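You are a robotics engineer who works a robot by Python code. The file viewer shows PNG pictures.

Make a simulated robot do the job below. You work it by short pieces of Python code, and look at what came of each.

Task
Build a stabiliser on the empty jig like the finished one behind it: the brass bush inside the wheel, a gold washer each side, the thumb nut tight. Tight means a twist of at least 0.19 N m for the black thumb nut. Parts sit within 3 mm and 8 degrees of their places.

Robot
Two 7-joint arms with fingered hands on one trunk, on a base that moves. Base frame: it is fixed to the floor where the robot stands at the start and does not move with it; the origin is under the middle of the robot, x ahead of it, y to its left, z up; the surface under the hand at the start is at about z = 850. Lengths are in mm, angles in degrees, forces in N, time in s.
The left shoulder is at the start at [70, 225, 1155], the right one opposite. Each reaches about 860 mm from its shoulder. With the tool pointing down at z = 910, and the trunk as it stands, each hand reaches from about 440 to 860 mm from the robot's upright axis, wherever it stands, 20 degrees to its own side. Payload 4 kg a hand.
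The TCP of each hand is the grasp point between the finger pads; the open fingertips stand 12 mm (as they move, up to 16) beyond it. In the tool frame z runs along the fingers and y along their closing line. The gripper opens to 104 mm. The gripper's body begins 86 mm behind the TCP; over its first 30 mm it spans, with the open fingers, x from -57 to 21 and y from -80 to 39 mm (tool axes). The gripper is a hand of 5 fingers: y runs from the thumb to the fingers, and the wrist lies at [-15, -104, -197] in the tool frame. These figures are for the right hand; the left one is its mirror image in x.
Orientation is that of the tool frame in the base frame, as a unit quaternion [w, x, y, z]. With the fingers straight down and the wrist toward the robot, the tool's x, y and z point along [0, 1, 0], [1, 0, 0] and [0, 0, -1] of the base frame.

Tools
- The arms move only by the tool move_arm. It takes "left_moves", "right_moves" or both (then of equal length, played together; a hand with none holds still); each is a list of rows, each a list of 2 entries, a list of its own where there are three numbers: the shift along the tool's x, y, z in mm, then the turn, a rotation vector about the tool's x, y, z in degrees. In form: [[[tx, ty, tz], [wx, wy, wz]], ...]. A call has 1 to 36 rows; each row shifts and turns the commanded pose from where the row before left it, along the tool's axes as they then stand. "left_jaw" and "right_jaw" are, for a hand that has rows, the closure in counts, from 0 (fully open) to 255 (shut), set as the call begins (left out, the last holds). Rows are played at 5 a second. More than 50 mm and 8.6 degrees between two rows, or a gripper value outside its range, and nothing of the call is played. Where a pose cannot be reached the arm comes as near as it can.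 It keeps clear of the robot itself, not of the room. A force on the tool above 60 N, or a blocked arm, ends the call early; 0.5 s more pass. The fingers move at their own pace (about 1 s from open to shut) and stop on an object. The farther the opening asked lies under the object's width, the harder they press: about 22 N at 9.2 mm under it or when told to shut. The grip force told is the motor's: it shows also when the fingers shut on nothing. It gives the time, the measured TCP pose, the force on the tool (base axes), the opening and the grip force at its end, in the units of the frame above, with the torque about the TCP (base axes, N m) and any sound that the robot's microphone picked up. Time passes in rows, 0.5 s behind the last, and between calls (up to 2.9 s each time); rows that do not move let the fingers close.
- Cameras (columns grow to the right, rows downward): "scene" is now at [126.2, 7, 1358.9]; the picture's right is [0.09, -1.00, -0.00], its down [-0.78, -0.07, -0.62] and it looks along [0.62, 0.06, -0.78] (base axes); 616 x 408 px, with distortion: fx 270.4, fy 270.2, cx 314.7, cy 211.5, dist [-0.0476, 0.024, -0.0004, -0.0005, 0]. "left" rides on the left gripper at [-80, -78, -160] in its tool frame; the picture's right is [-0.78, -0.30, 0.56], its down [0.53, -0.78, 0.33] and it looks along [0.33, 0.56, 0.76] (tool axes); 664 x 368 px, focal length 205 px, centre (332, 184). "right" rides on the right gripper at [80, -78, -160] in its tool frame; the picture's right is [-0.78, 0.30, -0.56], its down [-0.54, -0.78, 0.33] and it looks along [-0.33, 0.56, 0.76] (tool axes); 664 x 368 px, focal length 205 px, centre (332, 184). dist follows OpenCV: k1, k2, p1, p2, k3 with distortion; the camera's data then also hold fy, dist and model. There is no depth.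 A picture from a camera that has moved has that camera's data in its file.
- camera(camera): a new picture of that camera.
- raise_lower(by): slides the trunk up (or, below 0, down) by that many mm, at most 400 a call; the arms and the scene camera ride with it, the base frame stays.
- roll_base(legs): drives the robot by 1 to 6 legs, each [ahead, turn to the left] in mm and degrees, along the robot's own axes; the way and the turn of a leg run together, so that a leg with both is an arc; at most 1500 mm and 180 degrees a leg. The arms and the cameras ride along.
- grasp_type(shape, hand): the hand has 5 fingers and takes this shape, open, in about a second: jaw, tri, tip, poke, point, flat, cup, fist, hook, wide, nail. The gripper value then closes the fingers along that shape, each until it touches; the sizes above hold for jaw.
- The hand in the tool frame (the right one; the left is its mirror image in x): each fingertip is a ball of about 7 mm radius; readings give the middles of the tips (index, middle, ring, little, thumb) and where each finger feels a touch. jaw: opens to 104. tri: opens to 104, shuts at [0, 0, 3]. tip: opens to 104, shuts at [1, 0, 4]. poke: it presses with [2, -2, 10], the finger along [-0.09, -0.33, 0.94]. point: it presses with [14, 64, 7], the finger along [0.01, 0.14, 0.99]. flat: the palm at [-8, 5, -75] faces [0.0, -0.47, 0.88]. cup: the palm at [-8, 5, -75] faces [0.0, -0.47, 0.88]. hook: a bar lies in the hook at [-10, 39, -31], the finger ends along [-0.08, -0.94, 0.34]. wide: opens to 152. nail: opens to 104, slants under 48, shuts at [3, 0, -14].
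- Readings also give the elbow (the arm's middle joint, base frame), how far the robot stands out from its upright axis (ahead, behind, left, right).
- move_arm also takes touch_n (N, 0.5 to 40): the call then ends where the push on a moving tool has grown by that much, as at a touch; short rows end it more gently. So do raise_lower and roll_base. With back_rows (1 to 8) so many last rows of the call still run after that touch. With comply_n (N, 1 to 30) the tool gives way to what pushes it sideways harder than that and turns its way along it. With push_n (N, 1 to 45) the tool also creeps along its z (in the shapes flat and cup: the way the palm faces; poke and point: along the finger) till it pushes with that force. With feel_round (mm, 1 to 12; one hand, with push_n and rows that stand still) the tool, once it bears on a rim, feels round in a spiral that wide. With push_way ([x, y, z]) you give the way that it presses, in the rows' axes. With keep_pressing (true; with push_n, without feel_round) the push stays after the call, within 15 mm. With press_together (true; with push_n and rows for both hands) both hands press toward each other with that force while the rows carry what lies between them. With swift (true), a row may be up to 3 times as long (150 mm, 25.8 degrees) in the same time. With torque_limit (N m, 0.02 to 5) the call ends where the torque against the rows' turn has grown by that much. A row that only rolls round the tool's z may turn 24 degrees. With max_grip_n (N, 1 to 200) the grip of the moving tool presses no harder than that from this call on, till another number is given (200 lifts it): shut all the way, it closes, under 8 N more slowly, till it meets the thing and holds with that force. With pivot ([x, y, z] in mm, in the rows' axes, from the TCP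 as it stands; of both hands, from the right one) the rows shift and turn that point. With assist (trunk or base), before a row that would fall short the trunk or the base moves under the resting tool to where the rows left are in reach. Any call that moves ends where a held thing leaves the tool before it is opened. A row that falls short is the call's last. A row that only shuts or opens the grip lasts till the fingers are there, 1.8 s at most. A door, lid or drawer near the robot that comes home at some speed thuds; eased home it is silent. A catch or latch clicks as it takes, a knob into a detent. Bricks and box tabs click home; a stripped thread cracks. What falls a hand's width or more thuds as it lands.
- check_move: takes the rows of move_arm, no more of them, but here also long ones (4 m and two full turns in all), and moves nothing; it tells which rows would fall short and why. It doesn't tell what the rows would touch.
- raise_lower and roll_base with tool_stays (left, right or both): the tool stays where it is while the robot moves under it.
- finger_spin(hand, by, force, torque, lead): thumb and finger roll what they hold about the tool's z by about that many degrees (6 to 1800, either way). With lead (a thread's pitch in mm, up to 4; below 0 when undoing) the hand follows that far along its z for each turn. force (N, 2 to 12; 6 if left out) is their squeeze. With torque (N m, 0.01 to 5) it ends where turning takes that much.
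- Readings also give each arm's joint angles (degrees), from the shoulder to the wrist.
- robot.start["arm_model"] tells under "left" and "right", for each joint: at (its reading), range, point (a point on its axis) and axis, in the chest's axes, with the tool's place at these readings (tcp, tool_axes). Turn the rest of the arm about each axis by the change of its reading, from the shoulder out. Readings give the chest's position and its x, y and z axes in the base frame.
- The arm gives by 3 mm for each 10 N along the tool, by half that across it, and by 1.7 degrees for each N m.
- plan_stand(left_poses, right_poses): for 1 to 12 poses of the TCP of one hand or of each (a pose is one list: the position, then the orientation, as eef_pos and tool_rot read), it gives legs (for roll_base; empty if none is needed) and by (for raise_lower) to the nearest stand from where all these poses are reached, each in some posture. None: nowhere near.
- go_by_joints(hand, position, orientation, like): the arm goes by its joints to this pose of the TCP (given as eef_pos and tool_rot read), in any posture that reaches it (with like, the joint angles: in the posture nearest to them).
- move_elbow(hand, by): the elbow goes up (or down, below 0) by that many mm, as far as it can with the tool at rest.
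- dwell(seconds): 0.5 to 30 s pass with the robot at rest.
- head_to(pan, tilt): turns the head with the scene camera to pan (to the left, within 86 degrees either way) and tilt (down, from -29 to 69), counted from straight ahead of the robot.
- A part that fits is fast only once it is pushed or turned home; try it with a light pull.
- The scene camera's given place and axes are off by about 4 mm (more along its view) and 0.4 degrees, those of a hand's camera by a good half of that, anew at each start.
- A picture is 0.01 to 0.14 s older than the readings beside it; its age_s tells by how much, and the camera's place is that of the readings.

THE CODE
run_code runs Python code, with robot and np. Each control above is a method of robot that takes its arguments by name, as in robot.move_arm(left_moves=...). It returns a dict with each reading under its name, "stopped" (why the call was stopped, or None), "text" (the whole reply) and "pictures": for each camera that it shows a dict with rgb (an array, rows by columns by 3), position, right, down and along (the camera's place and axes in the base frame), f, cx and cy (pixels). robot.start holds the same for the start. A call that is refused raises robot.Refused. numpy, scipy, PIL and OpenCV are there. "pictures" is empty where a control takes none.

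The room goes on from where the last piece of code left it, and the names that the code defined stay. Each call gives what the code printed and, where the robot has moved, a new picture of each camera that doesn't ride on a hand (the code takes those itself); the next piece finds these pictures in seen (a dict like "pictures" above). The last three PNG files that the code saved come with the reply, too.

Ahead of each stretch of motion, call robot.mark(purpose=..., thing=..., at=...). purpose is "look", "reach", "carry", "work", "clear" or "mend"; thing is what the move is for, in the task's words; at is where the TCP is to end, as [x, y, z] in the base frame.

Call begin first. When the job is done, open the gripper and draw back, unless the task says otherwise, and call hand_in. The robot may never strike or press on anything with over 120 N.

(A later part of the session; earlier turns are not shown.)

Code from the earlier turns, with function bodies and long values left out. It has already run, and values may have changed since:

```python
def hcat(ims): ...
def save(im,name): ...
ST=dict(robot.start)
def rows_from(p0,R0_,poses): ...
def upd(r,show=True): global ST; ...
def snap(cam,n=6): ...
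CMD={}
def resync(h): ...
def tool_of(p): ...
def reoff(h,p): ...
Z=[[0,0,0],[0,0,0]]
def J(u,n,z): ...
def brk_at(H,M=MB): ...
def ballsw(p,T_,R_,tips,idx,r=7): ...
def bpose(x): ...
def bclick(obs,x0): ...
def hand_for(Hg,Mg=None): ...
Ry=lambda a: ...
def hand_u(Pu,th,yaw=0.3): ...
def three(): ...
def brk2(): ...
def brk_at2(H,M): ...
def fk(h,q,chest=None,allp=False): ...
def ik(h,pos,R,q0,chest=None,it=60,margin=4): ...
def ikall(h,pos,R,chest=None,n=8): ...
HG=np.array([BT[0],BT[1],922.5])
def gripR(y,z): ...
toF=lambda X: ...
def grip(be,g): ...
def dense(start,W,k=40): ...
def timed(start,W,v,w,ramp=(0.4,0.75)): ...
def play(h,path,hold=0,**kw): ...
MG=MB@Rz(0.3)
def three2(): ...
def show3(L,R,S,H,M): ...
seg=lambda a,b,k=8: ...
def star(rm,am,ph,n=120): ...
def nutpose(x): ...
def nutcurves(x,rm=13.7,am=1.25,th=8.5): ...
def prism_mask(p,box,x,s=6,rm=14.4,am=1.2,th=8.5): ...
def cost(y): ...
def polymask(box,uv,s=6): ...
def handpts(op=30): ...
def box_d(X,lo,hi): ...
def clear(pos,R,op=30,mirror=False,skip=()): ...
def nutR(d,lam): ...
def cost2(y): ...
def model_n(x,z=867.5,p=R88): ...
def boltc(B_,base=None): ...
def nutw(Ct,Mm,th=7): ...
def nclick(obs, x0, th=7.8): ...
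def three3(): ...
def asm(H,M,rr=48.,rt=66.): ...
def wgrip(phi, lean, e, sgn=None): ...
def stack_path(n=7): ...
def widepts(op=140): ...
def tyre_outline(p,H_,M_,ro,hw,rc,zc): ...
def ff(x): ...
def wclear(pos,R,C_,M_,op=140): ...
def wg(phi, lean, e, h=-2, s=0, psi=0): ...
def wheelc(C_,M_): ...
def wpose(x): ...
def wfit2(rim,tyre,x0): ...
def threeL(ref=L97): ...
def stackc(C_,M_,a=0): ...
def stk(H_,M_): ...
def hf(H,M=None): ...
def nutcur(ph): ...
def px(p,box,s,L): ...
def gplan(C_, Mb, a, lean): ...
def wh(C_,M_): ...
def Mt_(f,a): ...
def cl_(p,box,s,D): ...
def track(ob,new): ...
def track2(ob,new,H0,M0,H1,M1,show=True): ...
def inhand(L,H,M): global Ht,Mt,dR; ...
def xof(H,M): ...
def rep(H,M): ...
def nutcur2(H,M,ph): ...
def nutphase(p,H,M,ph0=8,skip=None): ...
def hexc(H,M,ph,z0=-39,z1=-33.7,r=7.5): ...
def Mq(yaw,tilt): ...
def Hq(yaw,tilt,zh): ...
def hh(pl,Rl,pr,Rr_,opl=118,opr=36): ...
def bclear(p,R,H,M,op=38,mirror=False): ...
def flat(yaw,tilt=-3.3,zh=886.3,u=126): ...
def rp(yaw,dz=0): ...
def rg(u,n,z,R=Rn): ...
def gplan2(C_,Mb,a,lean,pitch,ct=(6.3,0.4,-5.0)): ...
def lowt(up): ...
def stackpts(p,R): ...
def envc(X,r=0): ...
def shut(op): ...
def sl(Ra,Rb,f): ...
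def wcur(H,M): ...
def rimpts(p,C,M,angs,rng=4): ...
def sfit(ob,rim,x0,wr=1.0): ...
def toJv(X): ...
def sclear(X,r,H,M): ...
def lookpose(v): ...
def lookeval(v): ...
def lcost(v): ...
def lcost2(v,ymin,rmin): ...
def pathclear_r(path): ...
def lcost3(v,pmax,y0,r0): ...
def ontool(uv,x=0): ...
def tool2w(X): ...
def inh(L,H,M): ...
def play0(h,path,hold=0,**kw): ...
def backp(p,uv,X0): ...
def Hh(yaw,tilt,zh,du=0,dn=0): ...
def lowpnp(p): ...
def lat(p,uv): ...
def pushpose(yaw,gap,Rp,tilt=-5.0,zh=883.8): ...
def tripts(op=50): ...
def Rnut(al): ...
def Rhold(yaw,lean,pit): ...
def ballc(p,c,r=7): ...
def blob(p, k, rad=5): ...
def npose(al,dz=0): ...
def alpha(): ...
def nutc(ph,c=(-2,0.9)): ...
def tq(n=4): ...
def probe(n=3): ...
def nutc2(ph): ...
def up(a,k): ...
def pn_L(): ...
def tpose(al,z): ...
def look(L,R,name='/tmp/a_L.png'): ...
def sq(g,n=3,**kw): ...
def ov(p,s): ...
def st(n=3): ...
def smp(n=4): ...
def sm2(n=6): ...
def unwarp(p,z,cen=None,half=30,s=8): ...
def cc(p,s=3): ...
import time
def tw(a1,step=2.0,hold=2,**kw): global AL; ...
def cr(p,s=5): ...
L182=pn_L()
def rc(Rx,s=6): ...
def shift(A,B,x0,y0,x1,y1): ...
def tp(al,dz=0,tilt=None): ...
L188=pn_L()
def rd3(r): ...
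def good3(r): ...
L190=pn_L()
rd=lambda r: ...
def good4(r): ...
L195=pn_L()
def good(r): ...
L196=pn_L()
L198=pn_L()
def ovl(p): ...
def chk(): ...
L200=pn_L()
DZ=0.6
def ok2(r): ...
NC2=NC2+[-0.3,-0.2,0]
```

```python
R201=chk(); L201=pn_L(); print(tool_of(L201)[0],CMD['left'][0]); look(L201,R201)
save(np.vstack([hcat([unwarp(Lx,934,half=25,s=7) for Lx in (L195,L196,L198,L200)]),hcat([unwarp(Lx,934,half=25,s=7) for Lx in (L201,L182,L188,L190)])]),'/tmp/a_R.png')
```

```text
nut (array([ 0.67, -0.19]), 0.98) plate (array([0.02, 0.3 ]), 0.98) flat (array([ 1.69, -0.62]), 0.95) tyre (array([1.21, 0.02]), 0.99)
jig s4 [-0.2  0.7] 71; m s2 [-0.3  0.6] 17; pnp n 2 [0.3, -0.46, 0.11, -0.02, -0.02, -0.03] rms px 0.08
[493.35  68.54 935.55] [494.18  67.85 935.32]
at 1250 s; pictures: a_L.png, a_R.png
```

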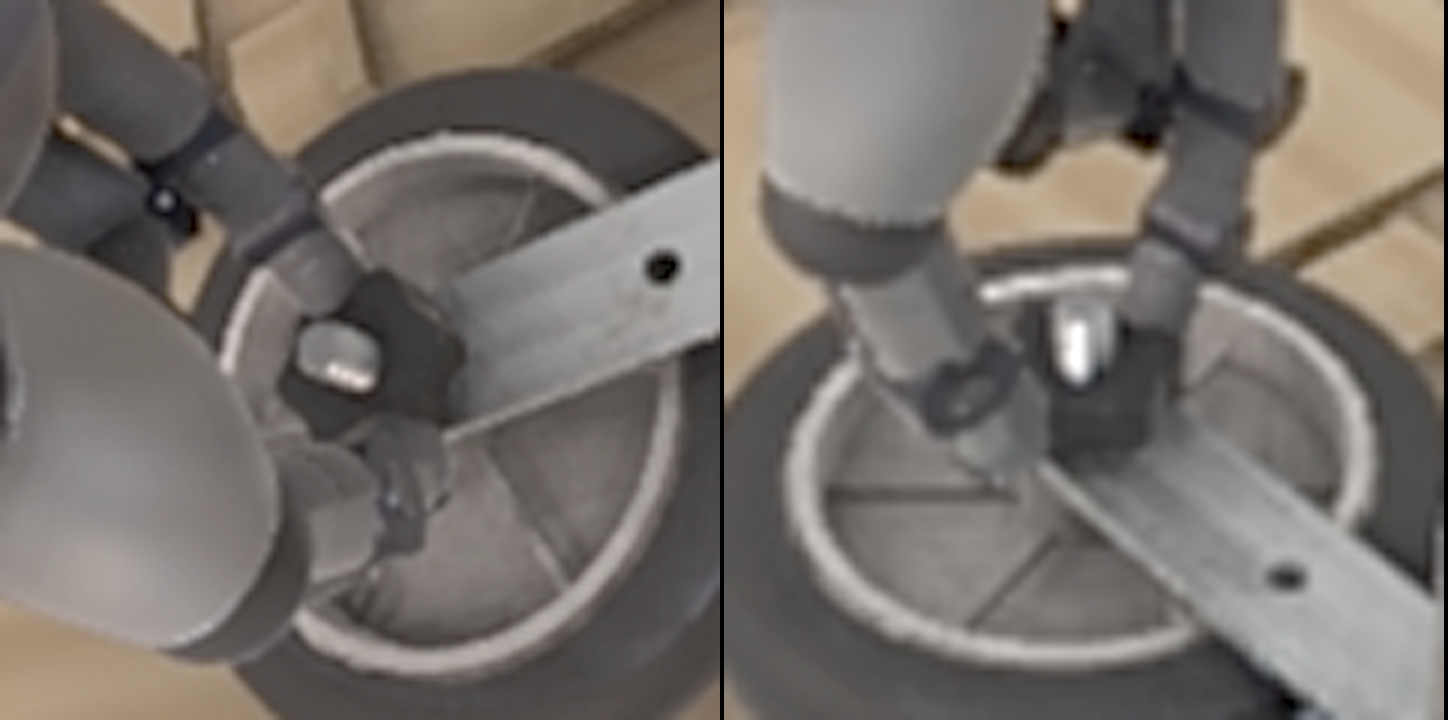

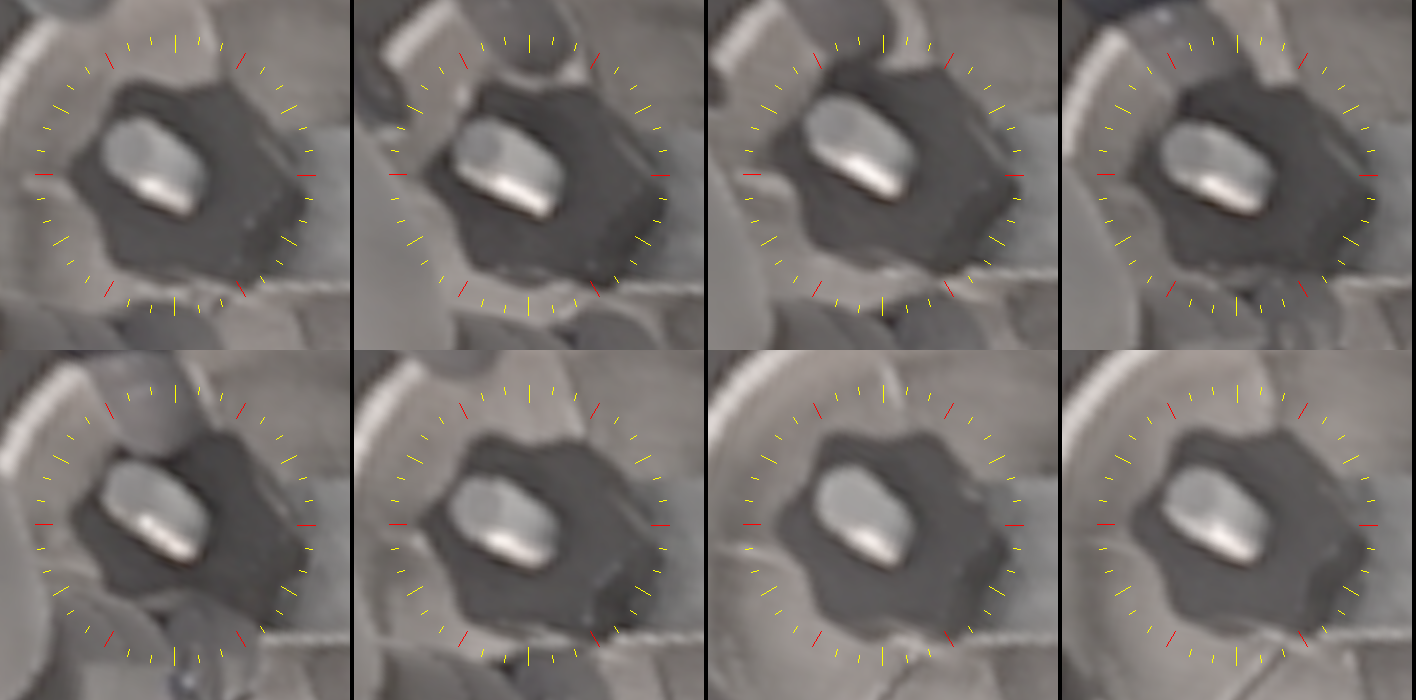

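```python
reoff('left',L201)
NC2=J(-0.7,0.75,930.6)+[0,-0.2,0]; PC=np.array([-0.1,-0.9,3.3]); TILT=-1.7; DZ=0; AL=95
robot.mark(purpose='mend',thing='black thumb nut',at=tp(95)[0].round(1).tolist())
p,R_=CMD['left']
r=play0('left',[(p,R_),(p,R_),tp(96.5,0.7),tp(95,0)],left_jaw=165,max_grip_n=8,hold=2)
R202=chk(); L202=pn_L(); print(tool_of(L202)[0],CMD['left'][0]); look(L202,R202); x=nutphase(L202,HG,MG,-2)
```

```text
tool [493.35  68.54 935.55] reading [493.2  68.4 935.8] rot err [0.18 0.23 0.31]
stopped: None
t: 1252.0 | left joints allow a turn about the tool's z of: [200.0, -130.0]
left pos [495.9  69.  933.8] rot [  0.    -1.62 -11.03] F [-0.6, -0.1, 0.7] T [0.0, 0.0, -0.01] w 36.2 gf 0.1 tip
   tips [[-0.5, 25.8, 3.9], [10.0, -3.4, -47.2], [25.0, -6.8, -55.7], [36.5, -8.1, -61.7], [0.7, -26.2, 3.0]] q [67.3, 31.5, -68.6, 107.8, 41.2, -83.5, 57.3]
    left_mean force: [0.0, -0.03, -0.21]
nut (array([0.26, 0.02]), 0.98) plate (array([-0.17, -0.01]), 0.99) flat (array([ 1.14, -0.48]), 0.97) tyre (array([0.49, 0.26]), 0.99)
jig s4 [0.2 1.1] 73; m s2 [-0.1  0.3] 16; pnp n 2 [0.67, -0.45, -0.13, -0.02, -0.01, 0.01] rms px 0.1
[495.6   68.18 934.21] [494.47  68.31 933.93]
[-0.92  0.78 -3.11 14.46] rms 0.341 1286
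at 1252 s; pictures: scene, a_L.png
```

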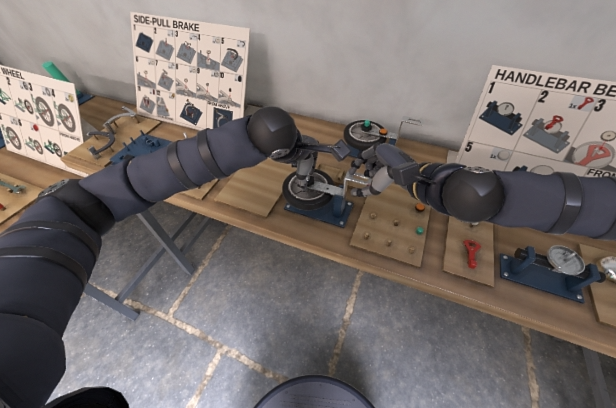

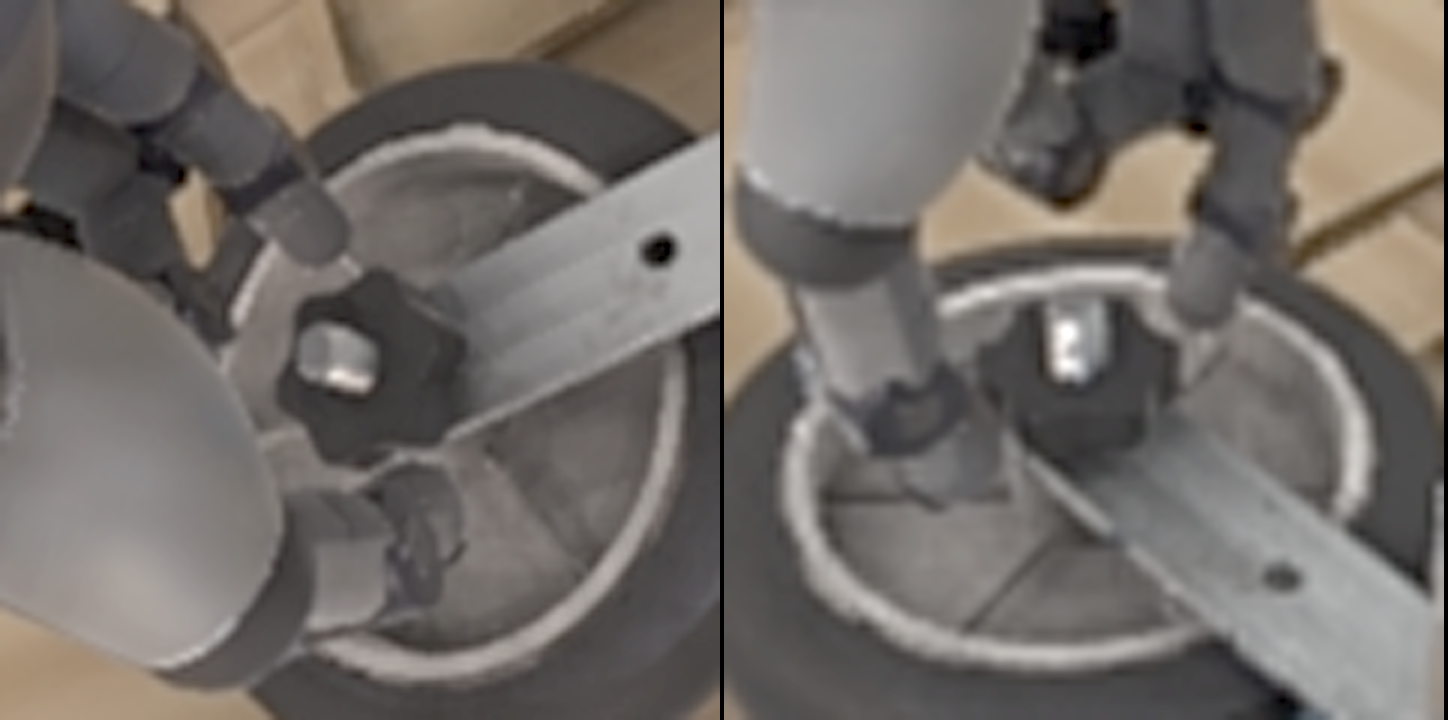

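```python
reoff('left',L202)
NC2=J(-0.85,0.75,930.6)+[0,-0.2,0]; PC=np.array([0.0,-0.7,3.3]); AL=93
r=play0('left',[tp(93)],hold=1)
robot.mark(purpose='work',thing='black thumb nut',at=tp(80)[0].round(1).tolist())
r=upd(robot.move_arm(left_moves=[Z]*3,left_jaw=190,max_grip_n=8)); rd(r)
r=upd(robot.dwell(seconds=0.5)); rd(r)
if good(r):
    r=tw(90,step=1.5); r=upd(robot.dwell(seconds=0.5)); rd(r)
```

```text
tool [495.6   68.18 934.21] reading [495.9  69.  933.8] rot err [ 0.28  0.21 -0.01]
stopped: None
t: 1252.5 | left joints allow a turn about the tool's z of: [200.0, -130.0]
left pos [494.   68.7 932.9] rot [ -0.08  -1.54 -12.91] F [0.6, -0.2, -0.7] T [0.01, -0.04, 0.02] w 36.2 gf 0.1 tip
   tips [[-0.5, 25.8, 3.9], [10.0, -3.4, -47.2], [25.0, -6.8, -55.7], [36.5, -8.1, -61.7], [0.7, -26.2, 3.0]] q [67.2, 32.1, -68.5, 108.1, 42.1, -82.3, 55.5]
t 1254.2 al 93.1 T [0.0, 0.02, -0.01] F [-1.1, -0.9, 0.3] Fm [-0.54, 0.02, 0.14] w 28.7 6.6 tips [0.0, 20.3, 4.1] [-1.0, -22.5, 3.1] touch [[-1.5, 15.2, 3.2], [0.0, -15.9, 2.4]] p [493.7, 68.7, 932.7]  
t 1254.7 al 93.1 T [0.01, 0.0, 0.03] F [-1.0, 0.6, -0.3] Fm [-0.51, 0.0, -0.36] w 30.5 7.7 tips [-0.1, 20.8, 3.8] [-1.0, -22.5, 3.1] touch [[-1.3, 14.8, 3.7], [-0.2, -15.8, 3.2]] p [493.7, 68.7, 932.5]  
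t 1255.7 al 90.0 T [0.0, 0.02, 0.05] F [-0.9, -0.8, 1.1] Fm [-0.8, -0.39, 0.04] w 29.7 8.0 tips [-0.1, 20.8, 3.8] [-0.7, -22.6, 3.3] touch [[-1.0, 16.5, 3.7], [-0.5, -16.5, 2.9]] p [493.7, 69.0, 932.5]  
t 1256.2 al 90.0 T [-0.02, 0.02, 0.03] F [-0.8, -0.7, 0.3] Fm [-0.53, -0.16, 0.53] w 29.7 7.5 tips [-0.1, 20.8, 3.8] [-0.7, -22.6, 3.3] touch [[-1.1, 16.4, 3.1], [-0.3, -15.7, 2.5]] p [493.8, 69.0, 932.6]
at 1256 s; pictures: scene
```

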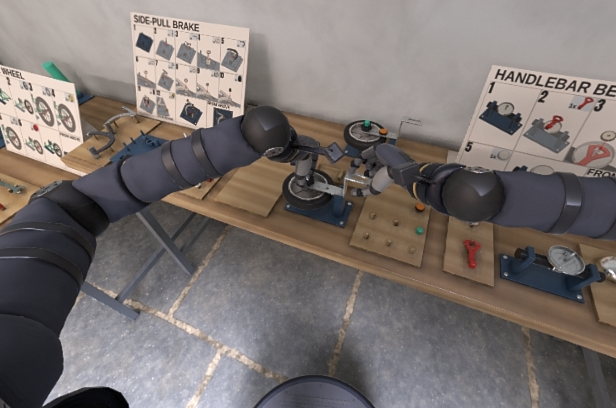

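```python
def good5(r): return good(r) and r['left_grip_width']>26
for cap in (9.5,11.5,13.5):
    r=upd(robot.move_arm(left_moves=[Z]*2,left_jaw=208,max_grip_n=cap)); rd(r)
    if not good5(r): break
```

```text
t 1257.0 al 90.0 T [-0.04, 0.0, 0.09] F [-1.5, -0.2, 0.1] Fm [-0.61, -0.53, 0.15] w 29.6 9.9 tips [-0.1, 20.8, 3.8] [-1.2, -20.9, 2.8] touch [[-1.5, 16.3, 2.8], [-0.2, -16.0, 2.8]] p [493.9, 69.1, 932.5]  
t 1257.5 al 90.0 T [-0.03, -0.01, 0.07] F [-0.8, 0.7, -0.4] Fm [-0.78, -0.28, 0.55] w 29.0 11.5 tips [-0.1, 20.8, 3.8] [-1.2, -20.9, 2.8] touch [[-0.2, 15.9, 3.4], [0.1, -16.6, 3.1]] p [493.7, 69.2, 932.6]  
t 1258.0 al 90.0 T [0.0, -0.01, 0.12] F [-1.0, 0.5, -0.1] Fm [-0.64, -0.22, 0.61] w 29.3 13.5 tips [-0.6, 19.6, 2.2] [-1.2, -20.9, 2.8] touch [[-1.8, 16.4, 3.2], [-0.4, -16.3, 3.6]] p [493.8, 69.2, 932.5]
at 1258 s; pictures: scene
```

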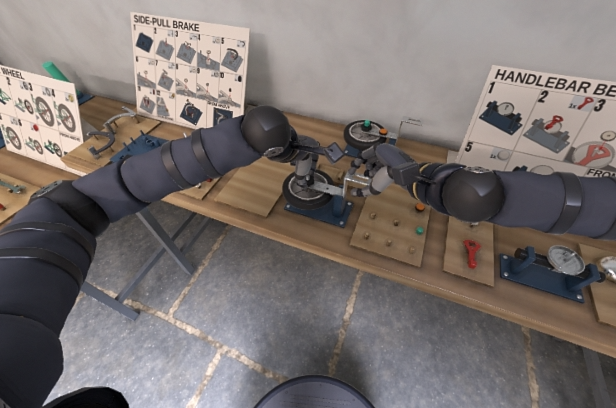

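```python
NC2=NC2+[-0.3,0,0]
ok=True
for cap in (15.3,17):
    r=upd(robot.move_arm(left_moves=[Z]*2,left_jaw=208,max_grip_n=cap)); rd(r)
    if not good5(r): ok=False; break
if ok:
    r=tw(87,step=1.5); r=upd(robot.dwell(seconds=0.5)); rd(r)
```

```text
t 1258.5 al 90.0 T [0.01, 0.04, 0.09] F [-1.1, -0.2, -0.4] Fm [-0.71, 0.3, -0.02] w 28.6 15.4 tips [0.4, 20.4, 3.3] [-1.2, -20.9, 2.8] touch [[-1.5, 15.4, 2.2], [-0.2, -16.5, 3.0]] p [493.7, 69.0, 932.5]  
t 1259.0 al 89.9 T [0.02, 0.01, 0.08] F [-0.8, -0.7, 0.2] Fm [-0.7, -0.86, 0.42] w 28.6 17.0 tips [0.4, 20.4, 3.3] [-1.2, -20.9, 2.8] touch [[-0.5, 15.6, 2.6], [0.6, -15.9, 2.7]] p [493.6, 68.8, 932.5]  
t 1260.3 al 87.1 T [0.0, 0.01, 0.07] F [-0.4, 1.1, -0.5] Fm [-0.25, 1.27, 0.32] w 25.2 17.0 tips [-1.9, 17.0, 3.1] [1.2, -18.6, 2.0] touch [[-0.7, 15.7, 3.0], [0.4, -14.8, 2.0]] p [492.5, 68.9, 933.9]  
t 1260.8 al 87.1 T [0.01, 0.0, -0.01] F [0.7, 2.1, -0.3] Fm [0.49, 2.63, 0.42] w 23.3 12.9 tips [-0.8, 16.3, 3.4] [1.2, -16.5, 1.7] touch [[-1.4, 14.9, 2.7], [0.7, -14.6, 2.2]] p [492.4, 69.4, 933.8]
at 1261 s; pictures: scene
```

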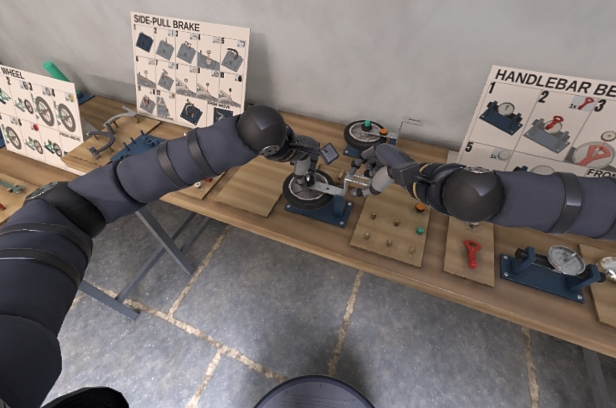

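```python
NC2=J(-0.85,0.75,930.6)+[-0.2,-0.2,0]
robot.mark(purpose='mend',thing='black thumb nut',at=tp(93)[0].round(1).tolist())
p,R_=CMD['left']
r=play0('left',[(p,R_),(p,R_),tp(90,0.3),tp(93,0.3)],left_jaw=165,max_grip_n=8,hold=2); AL=93; DZ=0.3
R203=chk(); L203=pn_L(); print(tool_of(L203)[0],CMD['left'][0]); look(L203,R203); x=nutphase(L203,HG,MG,-2)
```

```text
stopped: None
t: 1262.9 | left joints allow a turn about the tool's z of: [200.0, -130.0]
left pos [492.3  68.6 934.3] rot [ -0.49  -1.3  -12.98] F [-0.2, -0.3, 0.0] T [0.0, -0.02, 0.02] w 40.2 gf 0.1 tip
   tips [[0.2, 26.4, 3.3], [9.3, -4.1, -47.2], [24.9, -6.9, -56.8], [37.2, -8.7, -61.6], [0.0, -26.4, 2.8]] q [66.8, 32.3, -68.0, 108.2, 42.2, -82.0, 55.2]
    left_mean force: [-0.18, 0.48, -0.12]
nut (array([0.05, 0.07]), 0.99) plate (array([-0.12,  0.05]), 0.99) flat (array([ 0.24, -0.04]), 0.97) tyre (array([0.51, 0.32]), 0.98)
jig s4 [ 0.1 -0.5] 70; m s2 [-0.1 -0.2] 16; pnp n 2 [-0.15, 0.28, -0.12, 0.02, 0.01, -0.01] rms px 0.06
[493.74  68.72 933.72] [494.09  68.37 934.22]
[-0.71  0.71 -4.39 14.3 ] rms 0.356 1515
at 1263 s; pictures: scene, a_L.png
```

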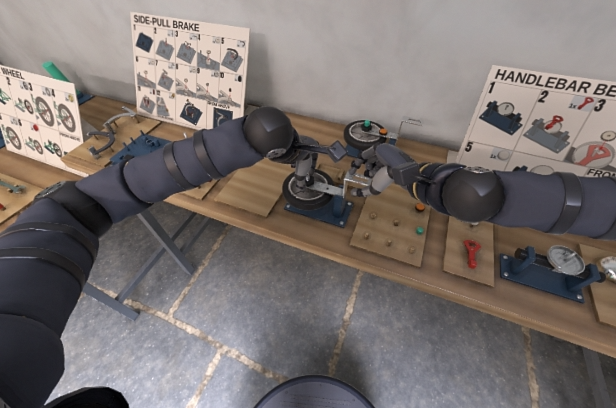

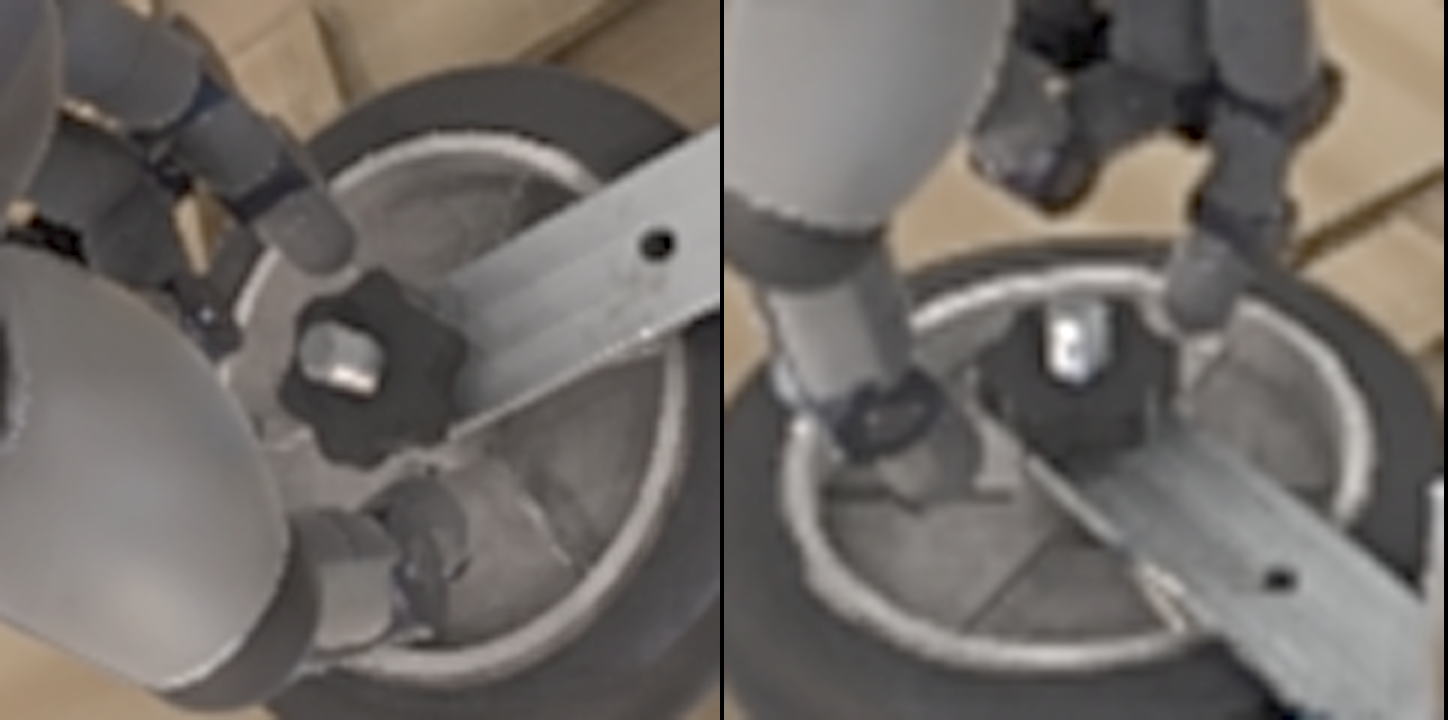

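```python
robot.mark(purpose='work',thing='black thumb nut',at=tp(77,DZ)[0].round(1).tolist())
r=upd(robot.move_arm(left_moves=[Z]*3,left_jaw=190,max_grip_n=8)); rd(r)
ok=good5(r)
if ok:
    r=tw(90,step=1.5); ok=good5(r)
T0=[]
if ok:
    for cap in (10.5,13,15,17):
        r=upd(robot.move_arm(left_moves=[Z]*2,left_jaw=208,max_grip_n=cap)); rd(r); T0.append(r['left_ft_torque'][2])
        if not good5(r): ok=False; break
if ok:
    r=upd(robot.dwell(seconds=0.5)); rd(r); T0.append(r['left_ft_torque'][2]); ok=good5(r)
if ok:
    t0=np.mean(T0[-3:]); lim=float(np.clip(0.215-t0,0.11,0.19)); print('start twist',t0,'limit',lim)
    path=[tp(76,DZ)]
    r=upd(robot.move_arm(left_moves=rows_from(*CMD['left'],path),swift=True,torque_limit=lim)); print('STOP:',r['stopped']); rd(r); rs_=r
    if r['stopped']: resync('left')
    else: CMD['left']=path[-1]
    print(r['text'][:600])
    r=upd(robot.move_arm(left_moves=[Z]*2,left_jaw=165)); rd(r)
R204=chk(); L204=pn_L(); print(tool_of(L204)[0],CMD['left'][0]); look(L204,R204); x=nutphase(L204,HG,MG,-8)
```

```text
t 1264.6 al 93.1 T [-0.02, 0.02, 0.04] F [-0.6, 0.4, 0.1] Fm [-0.66, 0.23, 0.1] w 30.1 8.0 tips [-0.1, 20.1, 3.3] [-0.3, -23.0, 3.6] touch [[-1.0, 15.2, 3.5], [-0.5, -16.6, 3.5]] p [492.0, 68.7, 934.3]  
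t 1265.7 al 89.9 T [0.01, 0.01, 0.05] F [-0.7, 0.0, 0.6] Fm [-0.41, 0.33, 0.29] w 29.9 7.9 tips [-0.1, 20.1, 3.3] [-0.9, -22.1, 3.2] touch [[-1.1, 15.9, 3.3], [-0.8, -15.8, 3.2]] p [494.2, 69.7, 935.1]  
t 1266.6 al 89.9 T [-0.02, 0.01, 0.05] F [-0.7, 0.3, 0.3] Fm [-0.51, 0.34, 0.26] w 28.8 5.9 tips [0.0, 20.1, 4.5] [0.1, -21.7, 3.0] touch [[-1.1, 16.5, 2.9], [-1.1, -16.8, 3.4]] p [494.4, 69.5, 935.2]  
t 1267.4 al 89.9 T [-0.03, 0.0, 0.07] F [-1.4, 0.5, -0.1] Fm [-0.38, -0.14, 0.31] w 29.8 5.7 tips [0.1, 20.3, 2.9] [0.0, -22.1, 3.7] touch [[-1.9, 14.3, 2.5], [-1.0, -16.3, 2.9]] p [494.5, 69.3, 935.0]  
t 1268.0 al 89.9 T [0.0, 0.0, 0.07] F [-0.3, 0.0, 0.1] Fm [-0.41, 0.17, 0.13] w 29.8 6.4 tips [-0.1, 20.4, 4.5] [0.0, -22.1, 3.7] touch [[-0.8, 15.6, 2.6], [-1.2, -16.3, 3.5]] p [494.4, 69.3, 935.0]  
t 1268.9 al 89.9 T [-0.01, 0.01, -0.02] F [-1.2, 0.9, 0.0] Fm [-0.2, 0.51, 0.28] w 28.5 7.1 tips [-0.4, 20.3, 2.6] [0.0, -21.1, 3.1] touch [[-0.8, 15.5, 2.6], [-0.5, -16.1, 3.2]] p [494.5, 69.7, 934.9]  
t 1269.4 al 89.9 T [0.01, 0.0, 0.0] F [0.4, 2.4, 0.0] Fm [-0.42, 1.06, 0.41] w 24.2 6.8 tips [0.2, 17.4, 3.0] [2.1, -17.2, 2.1] touch [[-1.5, 15.0, 2.7], [0.7, -15.9, 1.6]] p [494.6, 69.9, 935.1]  
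nut (array([0.46, 0.05]), 0.98) plate (array([0.13, 0.23]), 0.99) flat (array([0.78, 0.09]), 0.97) tyre (array([1.1 , 0.53]), 0.98)
jig s4 [ 1.  -0.3] 66; m s2 [ 0.5 -0.3] 15; pnp n 2 [0.33, 0.64, 0.0, 0.03, -0.01, 0.02] rms px 0.05
[493.66  69.33 933.58] [494.08  68.34 934.22]
[-0.25  0.11 -1.98 14.27] rms 0.231 1259
at 1269 s; pictures: scene, a_L.png
```

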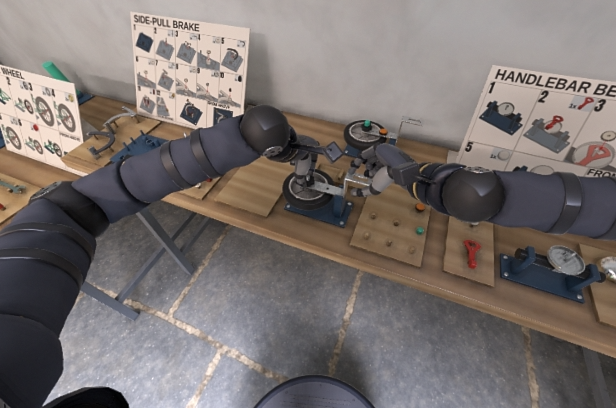

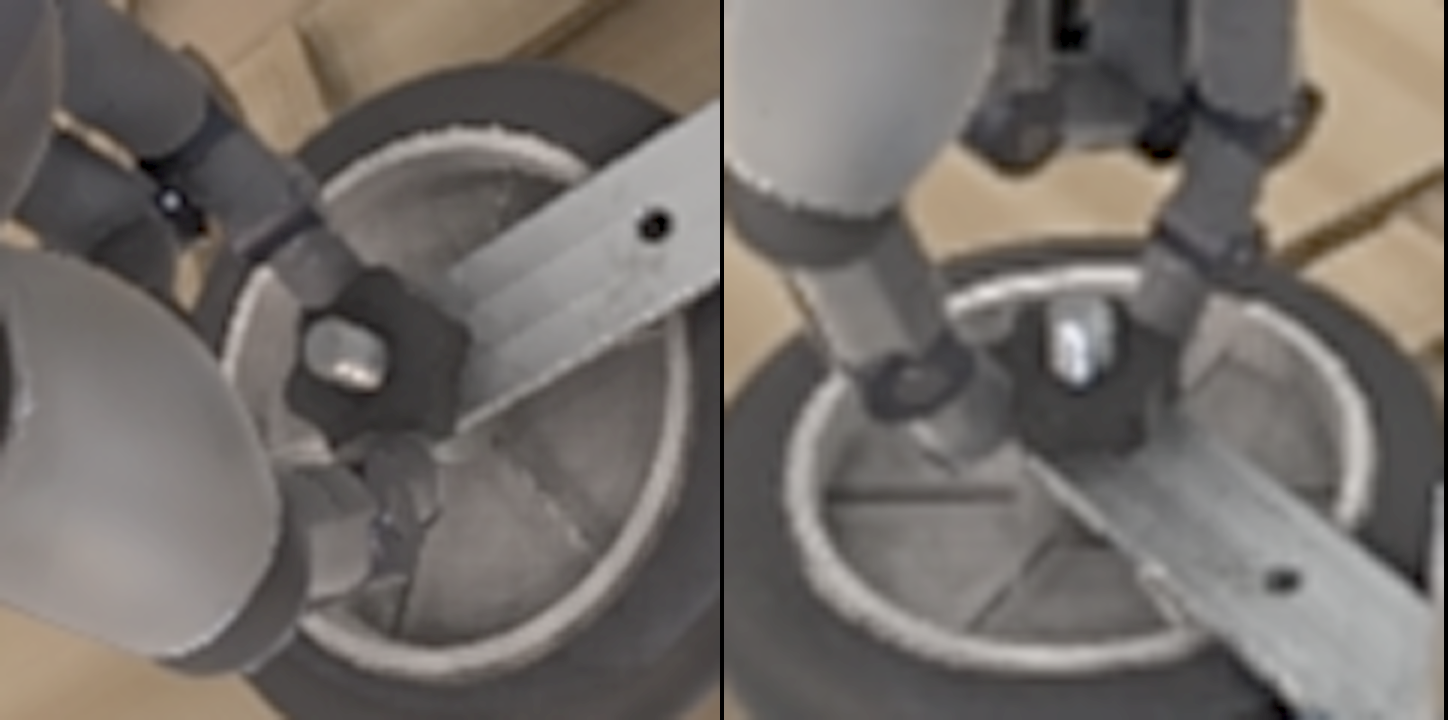

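```python
NC2=J(-0.75,0.75,930.6)+[0,-0.3,0]; DZ=1.3; AL=96
robot.mark(purpose='mend',thing='black thumb nut',at=tp(96,DZ)[0].round(1).tolist())
p,R_=CMD['left']
r=play0('left',[(p,R_),(p,R_),tp(93,1),tp(96,DZ)],left_jaw=165,max_grip_n=8,hold=2)
R205=chk(); L205=pn_L(); print(tool_of(L205)[0],CMD['left'][0]); look(L205,R205); x=nutphase(L205,HG,MG,-2)
```

```text
stopped: None
t: 1271.5 | left joints allow a turn about the tool's z of: [200.0, -130.0]
left pos [493.   68.5 935.4] rot [ -0.32  -1.62 -10.14] F [0.6, 0.1, -0.2] T [0.01, 0.0, 0.03] w 37.8 gf 0.1 tip
   tips [[0.2, 24.5, 3.1], [8.0, -3.8, -47.1], [25.1, -7.3, -55.6], [37.3, -7.5, -62.4], [-0.7, -26.3, 2.1]] q [66.8, 31.3, -67.9, 108.2, 40.6, -84.4, 58.2]
    left_mean force: [-0.05, 0.4, 0.52]
nut (array([0.11, 0.03]), 0.99) plate (array([ 0.01, -0.03]), 1.0) flat (array([ 0.66, -0.29]), 0.96) tyre (array([0.52, 0.29]), 0.99)
jig s4 [1.  0.6] 72; m s2 [0.5 0.3] 17; pnp n 2 [0.62, 0.2, 0.2, 0.01, -0.04, 0.01] rms px 0.04
[494.4   68.42 934.88] [494.27  68.21 935.22]
[-0.57  0.63 -3.35 14.39] rms 0.358 1311
at 1272 s; pictures: scene, a_L.png
```

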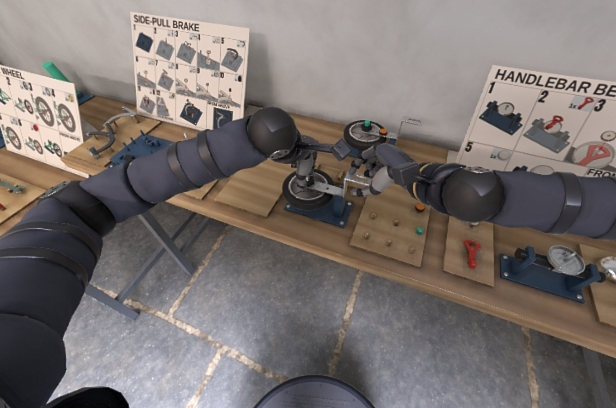

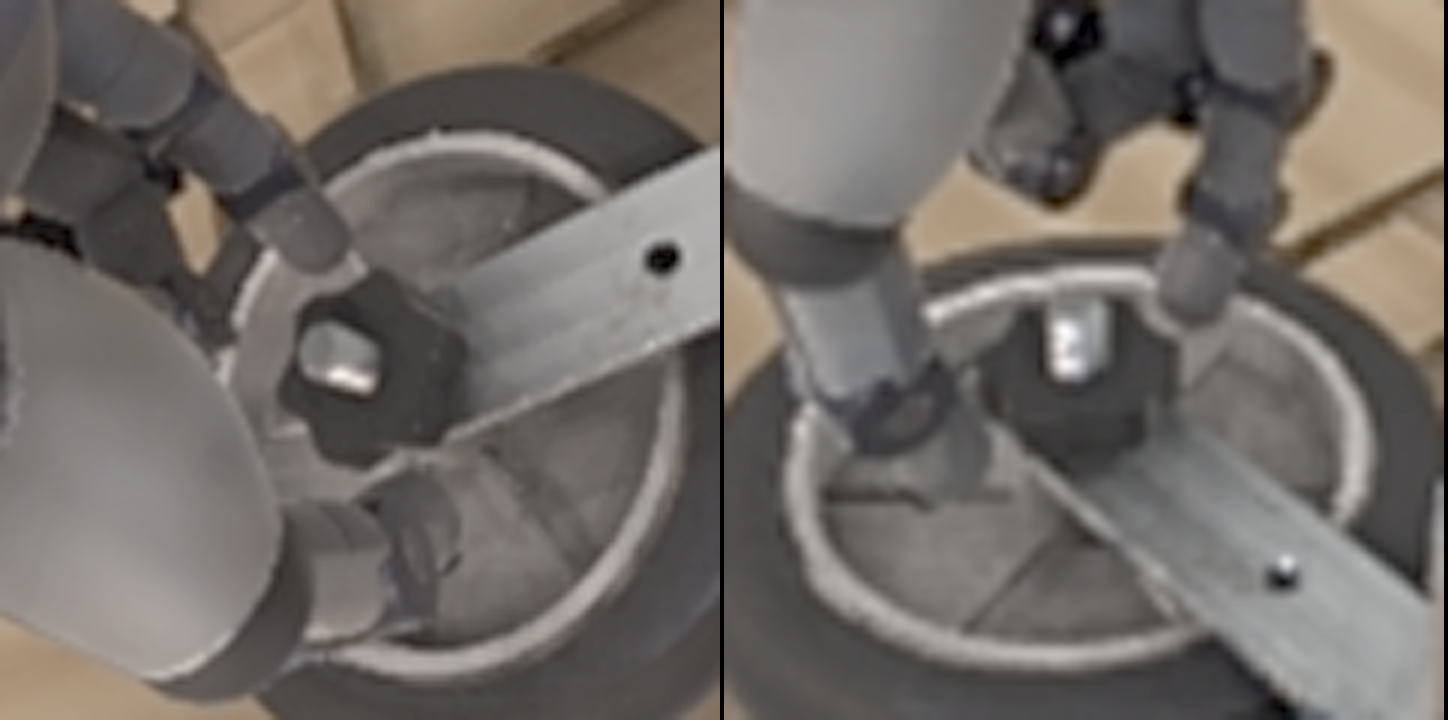

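```python
from PIL import Image
S=snap('scene'); L=snap('left'); R=snap('right')
def sv(p,name,k=2):
    im=Image.fromarray(p['rgb']); im=im.resize((im.width*k,im.height*k),Image.BICUBIC); im.save(name)
sv(S,'/tmp/s.png'); sv(L,'/tmp/l.png'); sv(R,'/tmp/r.png')
print(ST['text'])
```

```text
t: 1271.5
left_eef_pos: [493.0, 68.5, 935.4]
left_tool_rot: [0.012, 0.767, 0.642, 0.008]
left_force: [0.6, 0.1, -0.2]
left_mean force: [-0.05, 0.4, 0.52]
left_ft_torque: [0.01, 0.0, 0.03]
left_grip_width: 37.8
left_grip_force: 0.1
left_shape: tip
left_fingertips: [[0.2, 24.5, 3.1], [8.0, -3.8, -47.1], [25.1, -7.3, -55.6], [37.3, -7.5, -62.4], [-0.7, -26.3, 2.1]]
left_joint angles: [66.8, 31.3, -67.9, 108.2, 40.6, -84.4, 58.2]
left_elbow: [269.6, 381.6, 1057.7]
right_eef_pos: [444.6, -33.0, 987.7]
right_tool_rot: [-0.116, 0.574, 0.753, 0.301]
right_force: [-0.3, -0.2, 0.1]
right_mean force: [-0.2, -0.31, -0.51]
right_ft_torque: [0.01, 0.01, -0.02]
right_grip_width: 32.1
right_grip_force: 0.0
right_shape: tip
right_fingertips: [[0.3, 22.9, 4.5], [-7.4, -3.8, -46.7], [-24.7, -7.1, -55.0], [-36.1, -8.4, -61.3], [0.0, -22.7, 2.3]]
right_joint angles: [91.1, 50.5, -103.9, 126.3, -158.7, 38.6, -70.7]
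right_elbow: [227.5, -467.5, 1165.4]
left joints allow a turn about the tool's z of: [200.0, -130.0]
trunk travel left (down, up): [-658.0, 282.0]
robot x, y, heading: [-64.7, 2.2, -0.1]
stands out: [611.0, 270.0, 453.0, 537.0]
chest position: [-68.6, 0.6, 1164.8]
chest axes: [[1.0, 0.0018, -0.0002], [-0.0018, 1.0, 0.0], [0.0002, 0.0, 1.0]]
head pan, tilt: [5.3, 51.6]
at 1272 s; pictures: s.png, l.png, r.png
```

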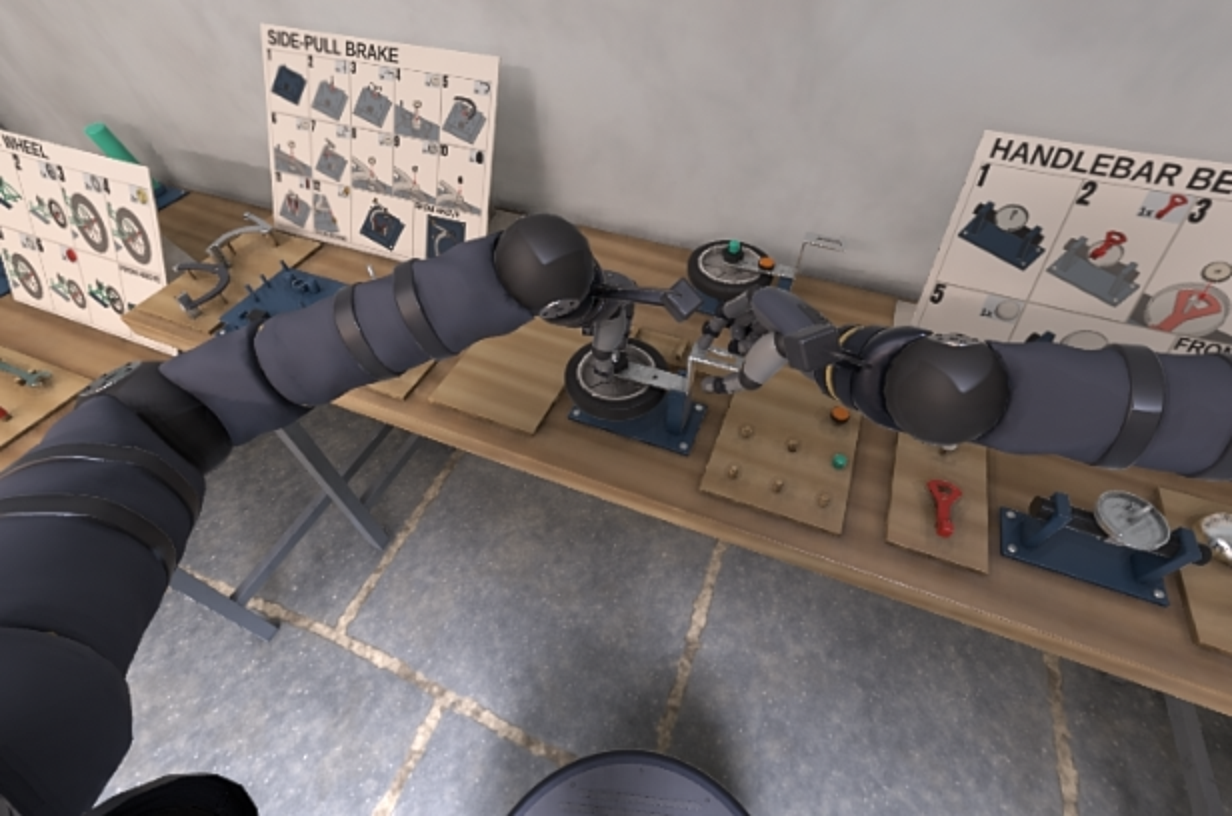

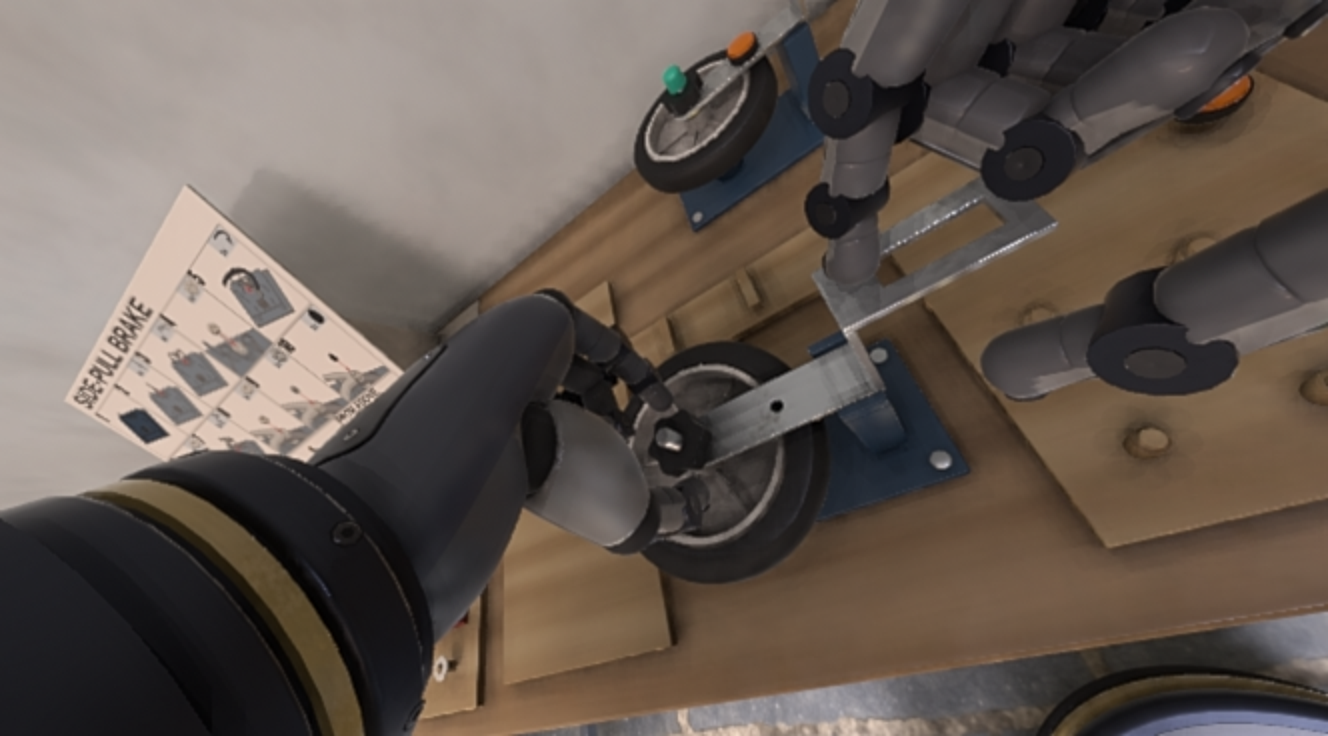

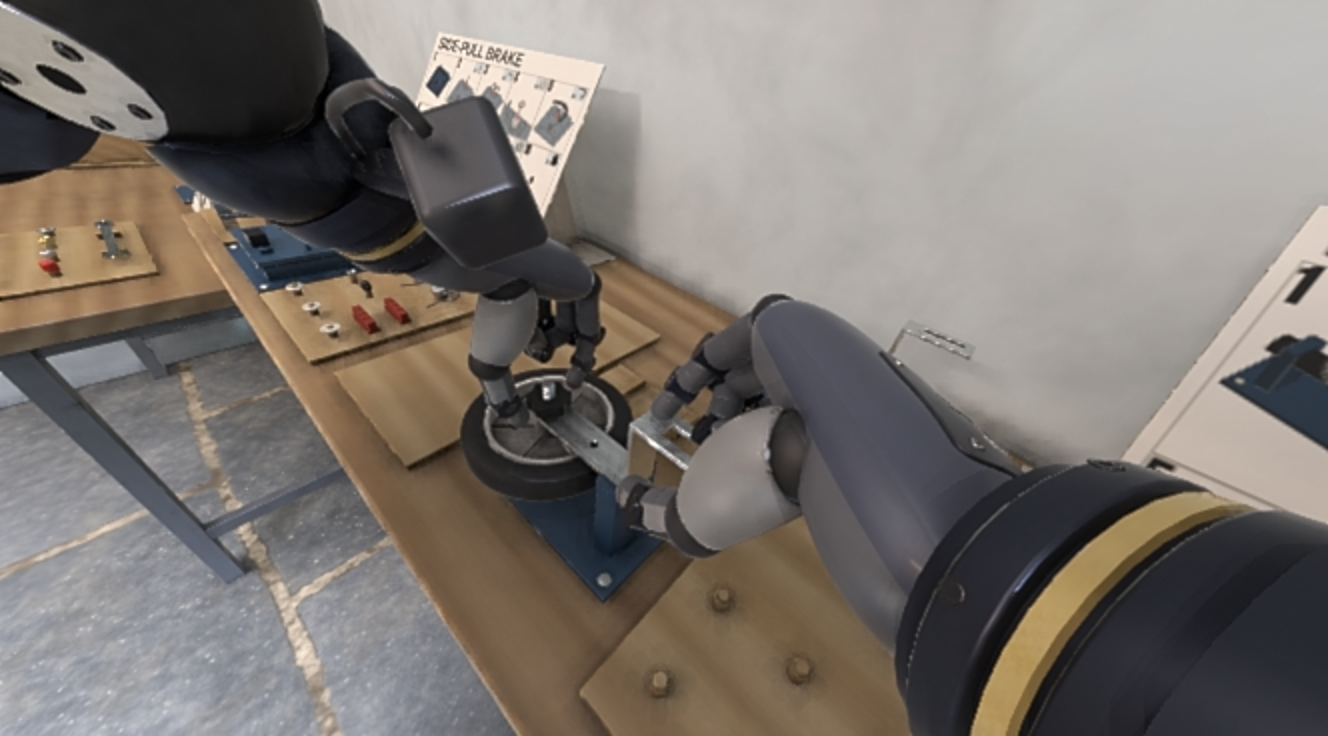

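```python
robot.mark(purpose='work',thing='black thumb nut',at=[float(x) for x in CMD['left'][0]])
r=upd(robot.move_arm(left_moves=[Z]*4,left_jaw=190,max_grip_n=8)); print(r['stopped']); rd(r); print(good5(r))
```

```text
None
t 1273.2 al 95.8 T [-0.01, 0.02, 0.0] F [-0.9, -0.1, 0.0] Fm [-0.87, 0.24, 0.4] w 29.4 4.2 tips [-0.2, 21.0, 4.4] [-0.5, -22.1, 3.4] touch [[-0.9, 15.0, 2.7], [1.4, -16.1, 3.3]] p [492.5, 68.4, 935.7]  
True
at 1273 s; pictures: scene
```

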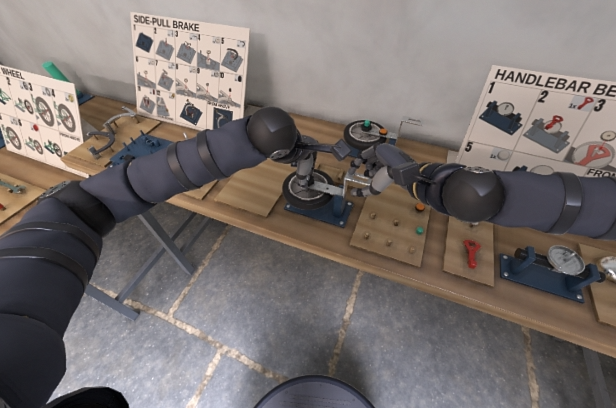

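```python
for g in (10.5,13,15,17):
    r=upd(robot.move_arm(left_moves=[Z]*3,left_jaw=208,max_grip_n=g,push_n=3,keep_pressing=True)); print(r['stopped']); rd(r)
    ok=(not r['stopped']) and r['left_grip_width']>26 and r['left_fingertips'][0][1]-r['left_fingertips'][4][1]>38 and abs(r['left_force'][2])<6
    if not ok: print('not ok'); break
print(r['text'][:600])
```

```text
None
t 1274.6 al 95.9 T [-0.01, 0.04, 0.03] F [-0.8, 0.9, 2.0] Fm [-0.8, 0.46, 2.97] w 29.7 11.0 tips [0.2, 19.6, 3.5] [0.1, -20.7, 2.1] touch [[-0.3, 14.1, 2.9], [-0.1, -16.4, 3.4]] p [493.9, 69.2, 934.6]  
None
t 1275.4 al 95.8 T [0.0, 0.01, 0.01] F [-1.0, 1.0, 3.2] Fm [-0.94, -0.05, 3.31] w 28.4 13.0 tips [0.1, 18.9, 3.2] [-0.2, -21.5, 3.0] touch [[0.4, 15.7, 2.5], [-0.2, -16.2, 3.2]] p [493.9, 69.0, 934.6]  
None
t 1276.2 al 95.9 T [-0.02, 0.01, -0.02] F [-2.2, -0.8, 3.2] Fm [-1.22, 0.4, 2.91] w 28.4 15.1 tips [0.1, 18.9, 3.2] [0.2, -21.2, 2.3] touch [[-0.3, 14.2, 2.8], [1.0, -16.4, 1.9]] p [493.9, 68.9, 934.6]  
None
t 1277.0 al 96.1 T [0.05, 0.02, 0.09] F [-0.4, -0.6, 2.8] Fm [-0.79, 0.32, 3.06] w 27.2 16.8 tips [-1.0, 19.0, 3.7] [-0.1, -21.3, 2.8] touch [[-1.2, 15.1, 2.8], [1.3, -16.5, 3.4]] p [494.1, 69.2, 934.7]  
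t: 1277.0
left_eef_pos: [494.1, 69.2, 934.7]
left_tool_rot: [0.012, 0.766, 0.643, 0.008]
left_force: [-0.4, -0.6, 2.8]
left_mean force: [-0.79, 0.32, 3.06]
left_still pressing with: 3
left_ft_torque: [0.05, 0.02, 0.09]
left_grip_width: 27.2
left_grip_force: 16.8
left_shape: tip
left_fingertips: [[-1.0, 19.0, 3.7], [7.9, -3.0, -58.3], [25.2, -3.9, -64.7], [37.8, -5.6, -70.7], [-0.1, -21.3, 2.8]]
left_touch: [[-1.2, 15.1, 2.8], -, -, -, [1.3, -16.5, 3.4]]
left_joint angles: [66.6, 31.4, -68.0, 108.3, 40.3, -84.3, 58.3]
left_elbow: [270.4, 382.1, 1056.9]
right_eef_pos: [444.1, -31.7, 988.4]
right
at 1277 s; pictures: scene
```

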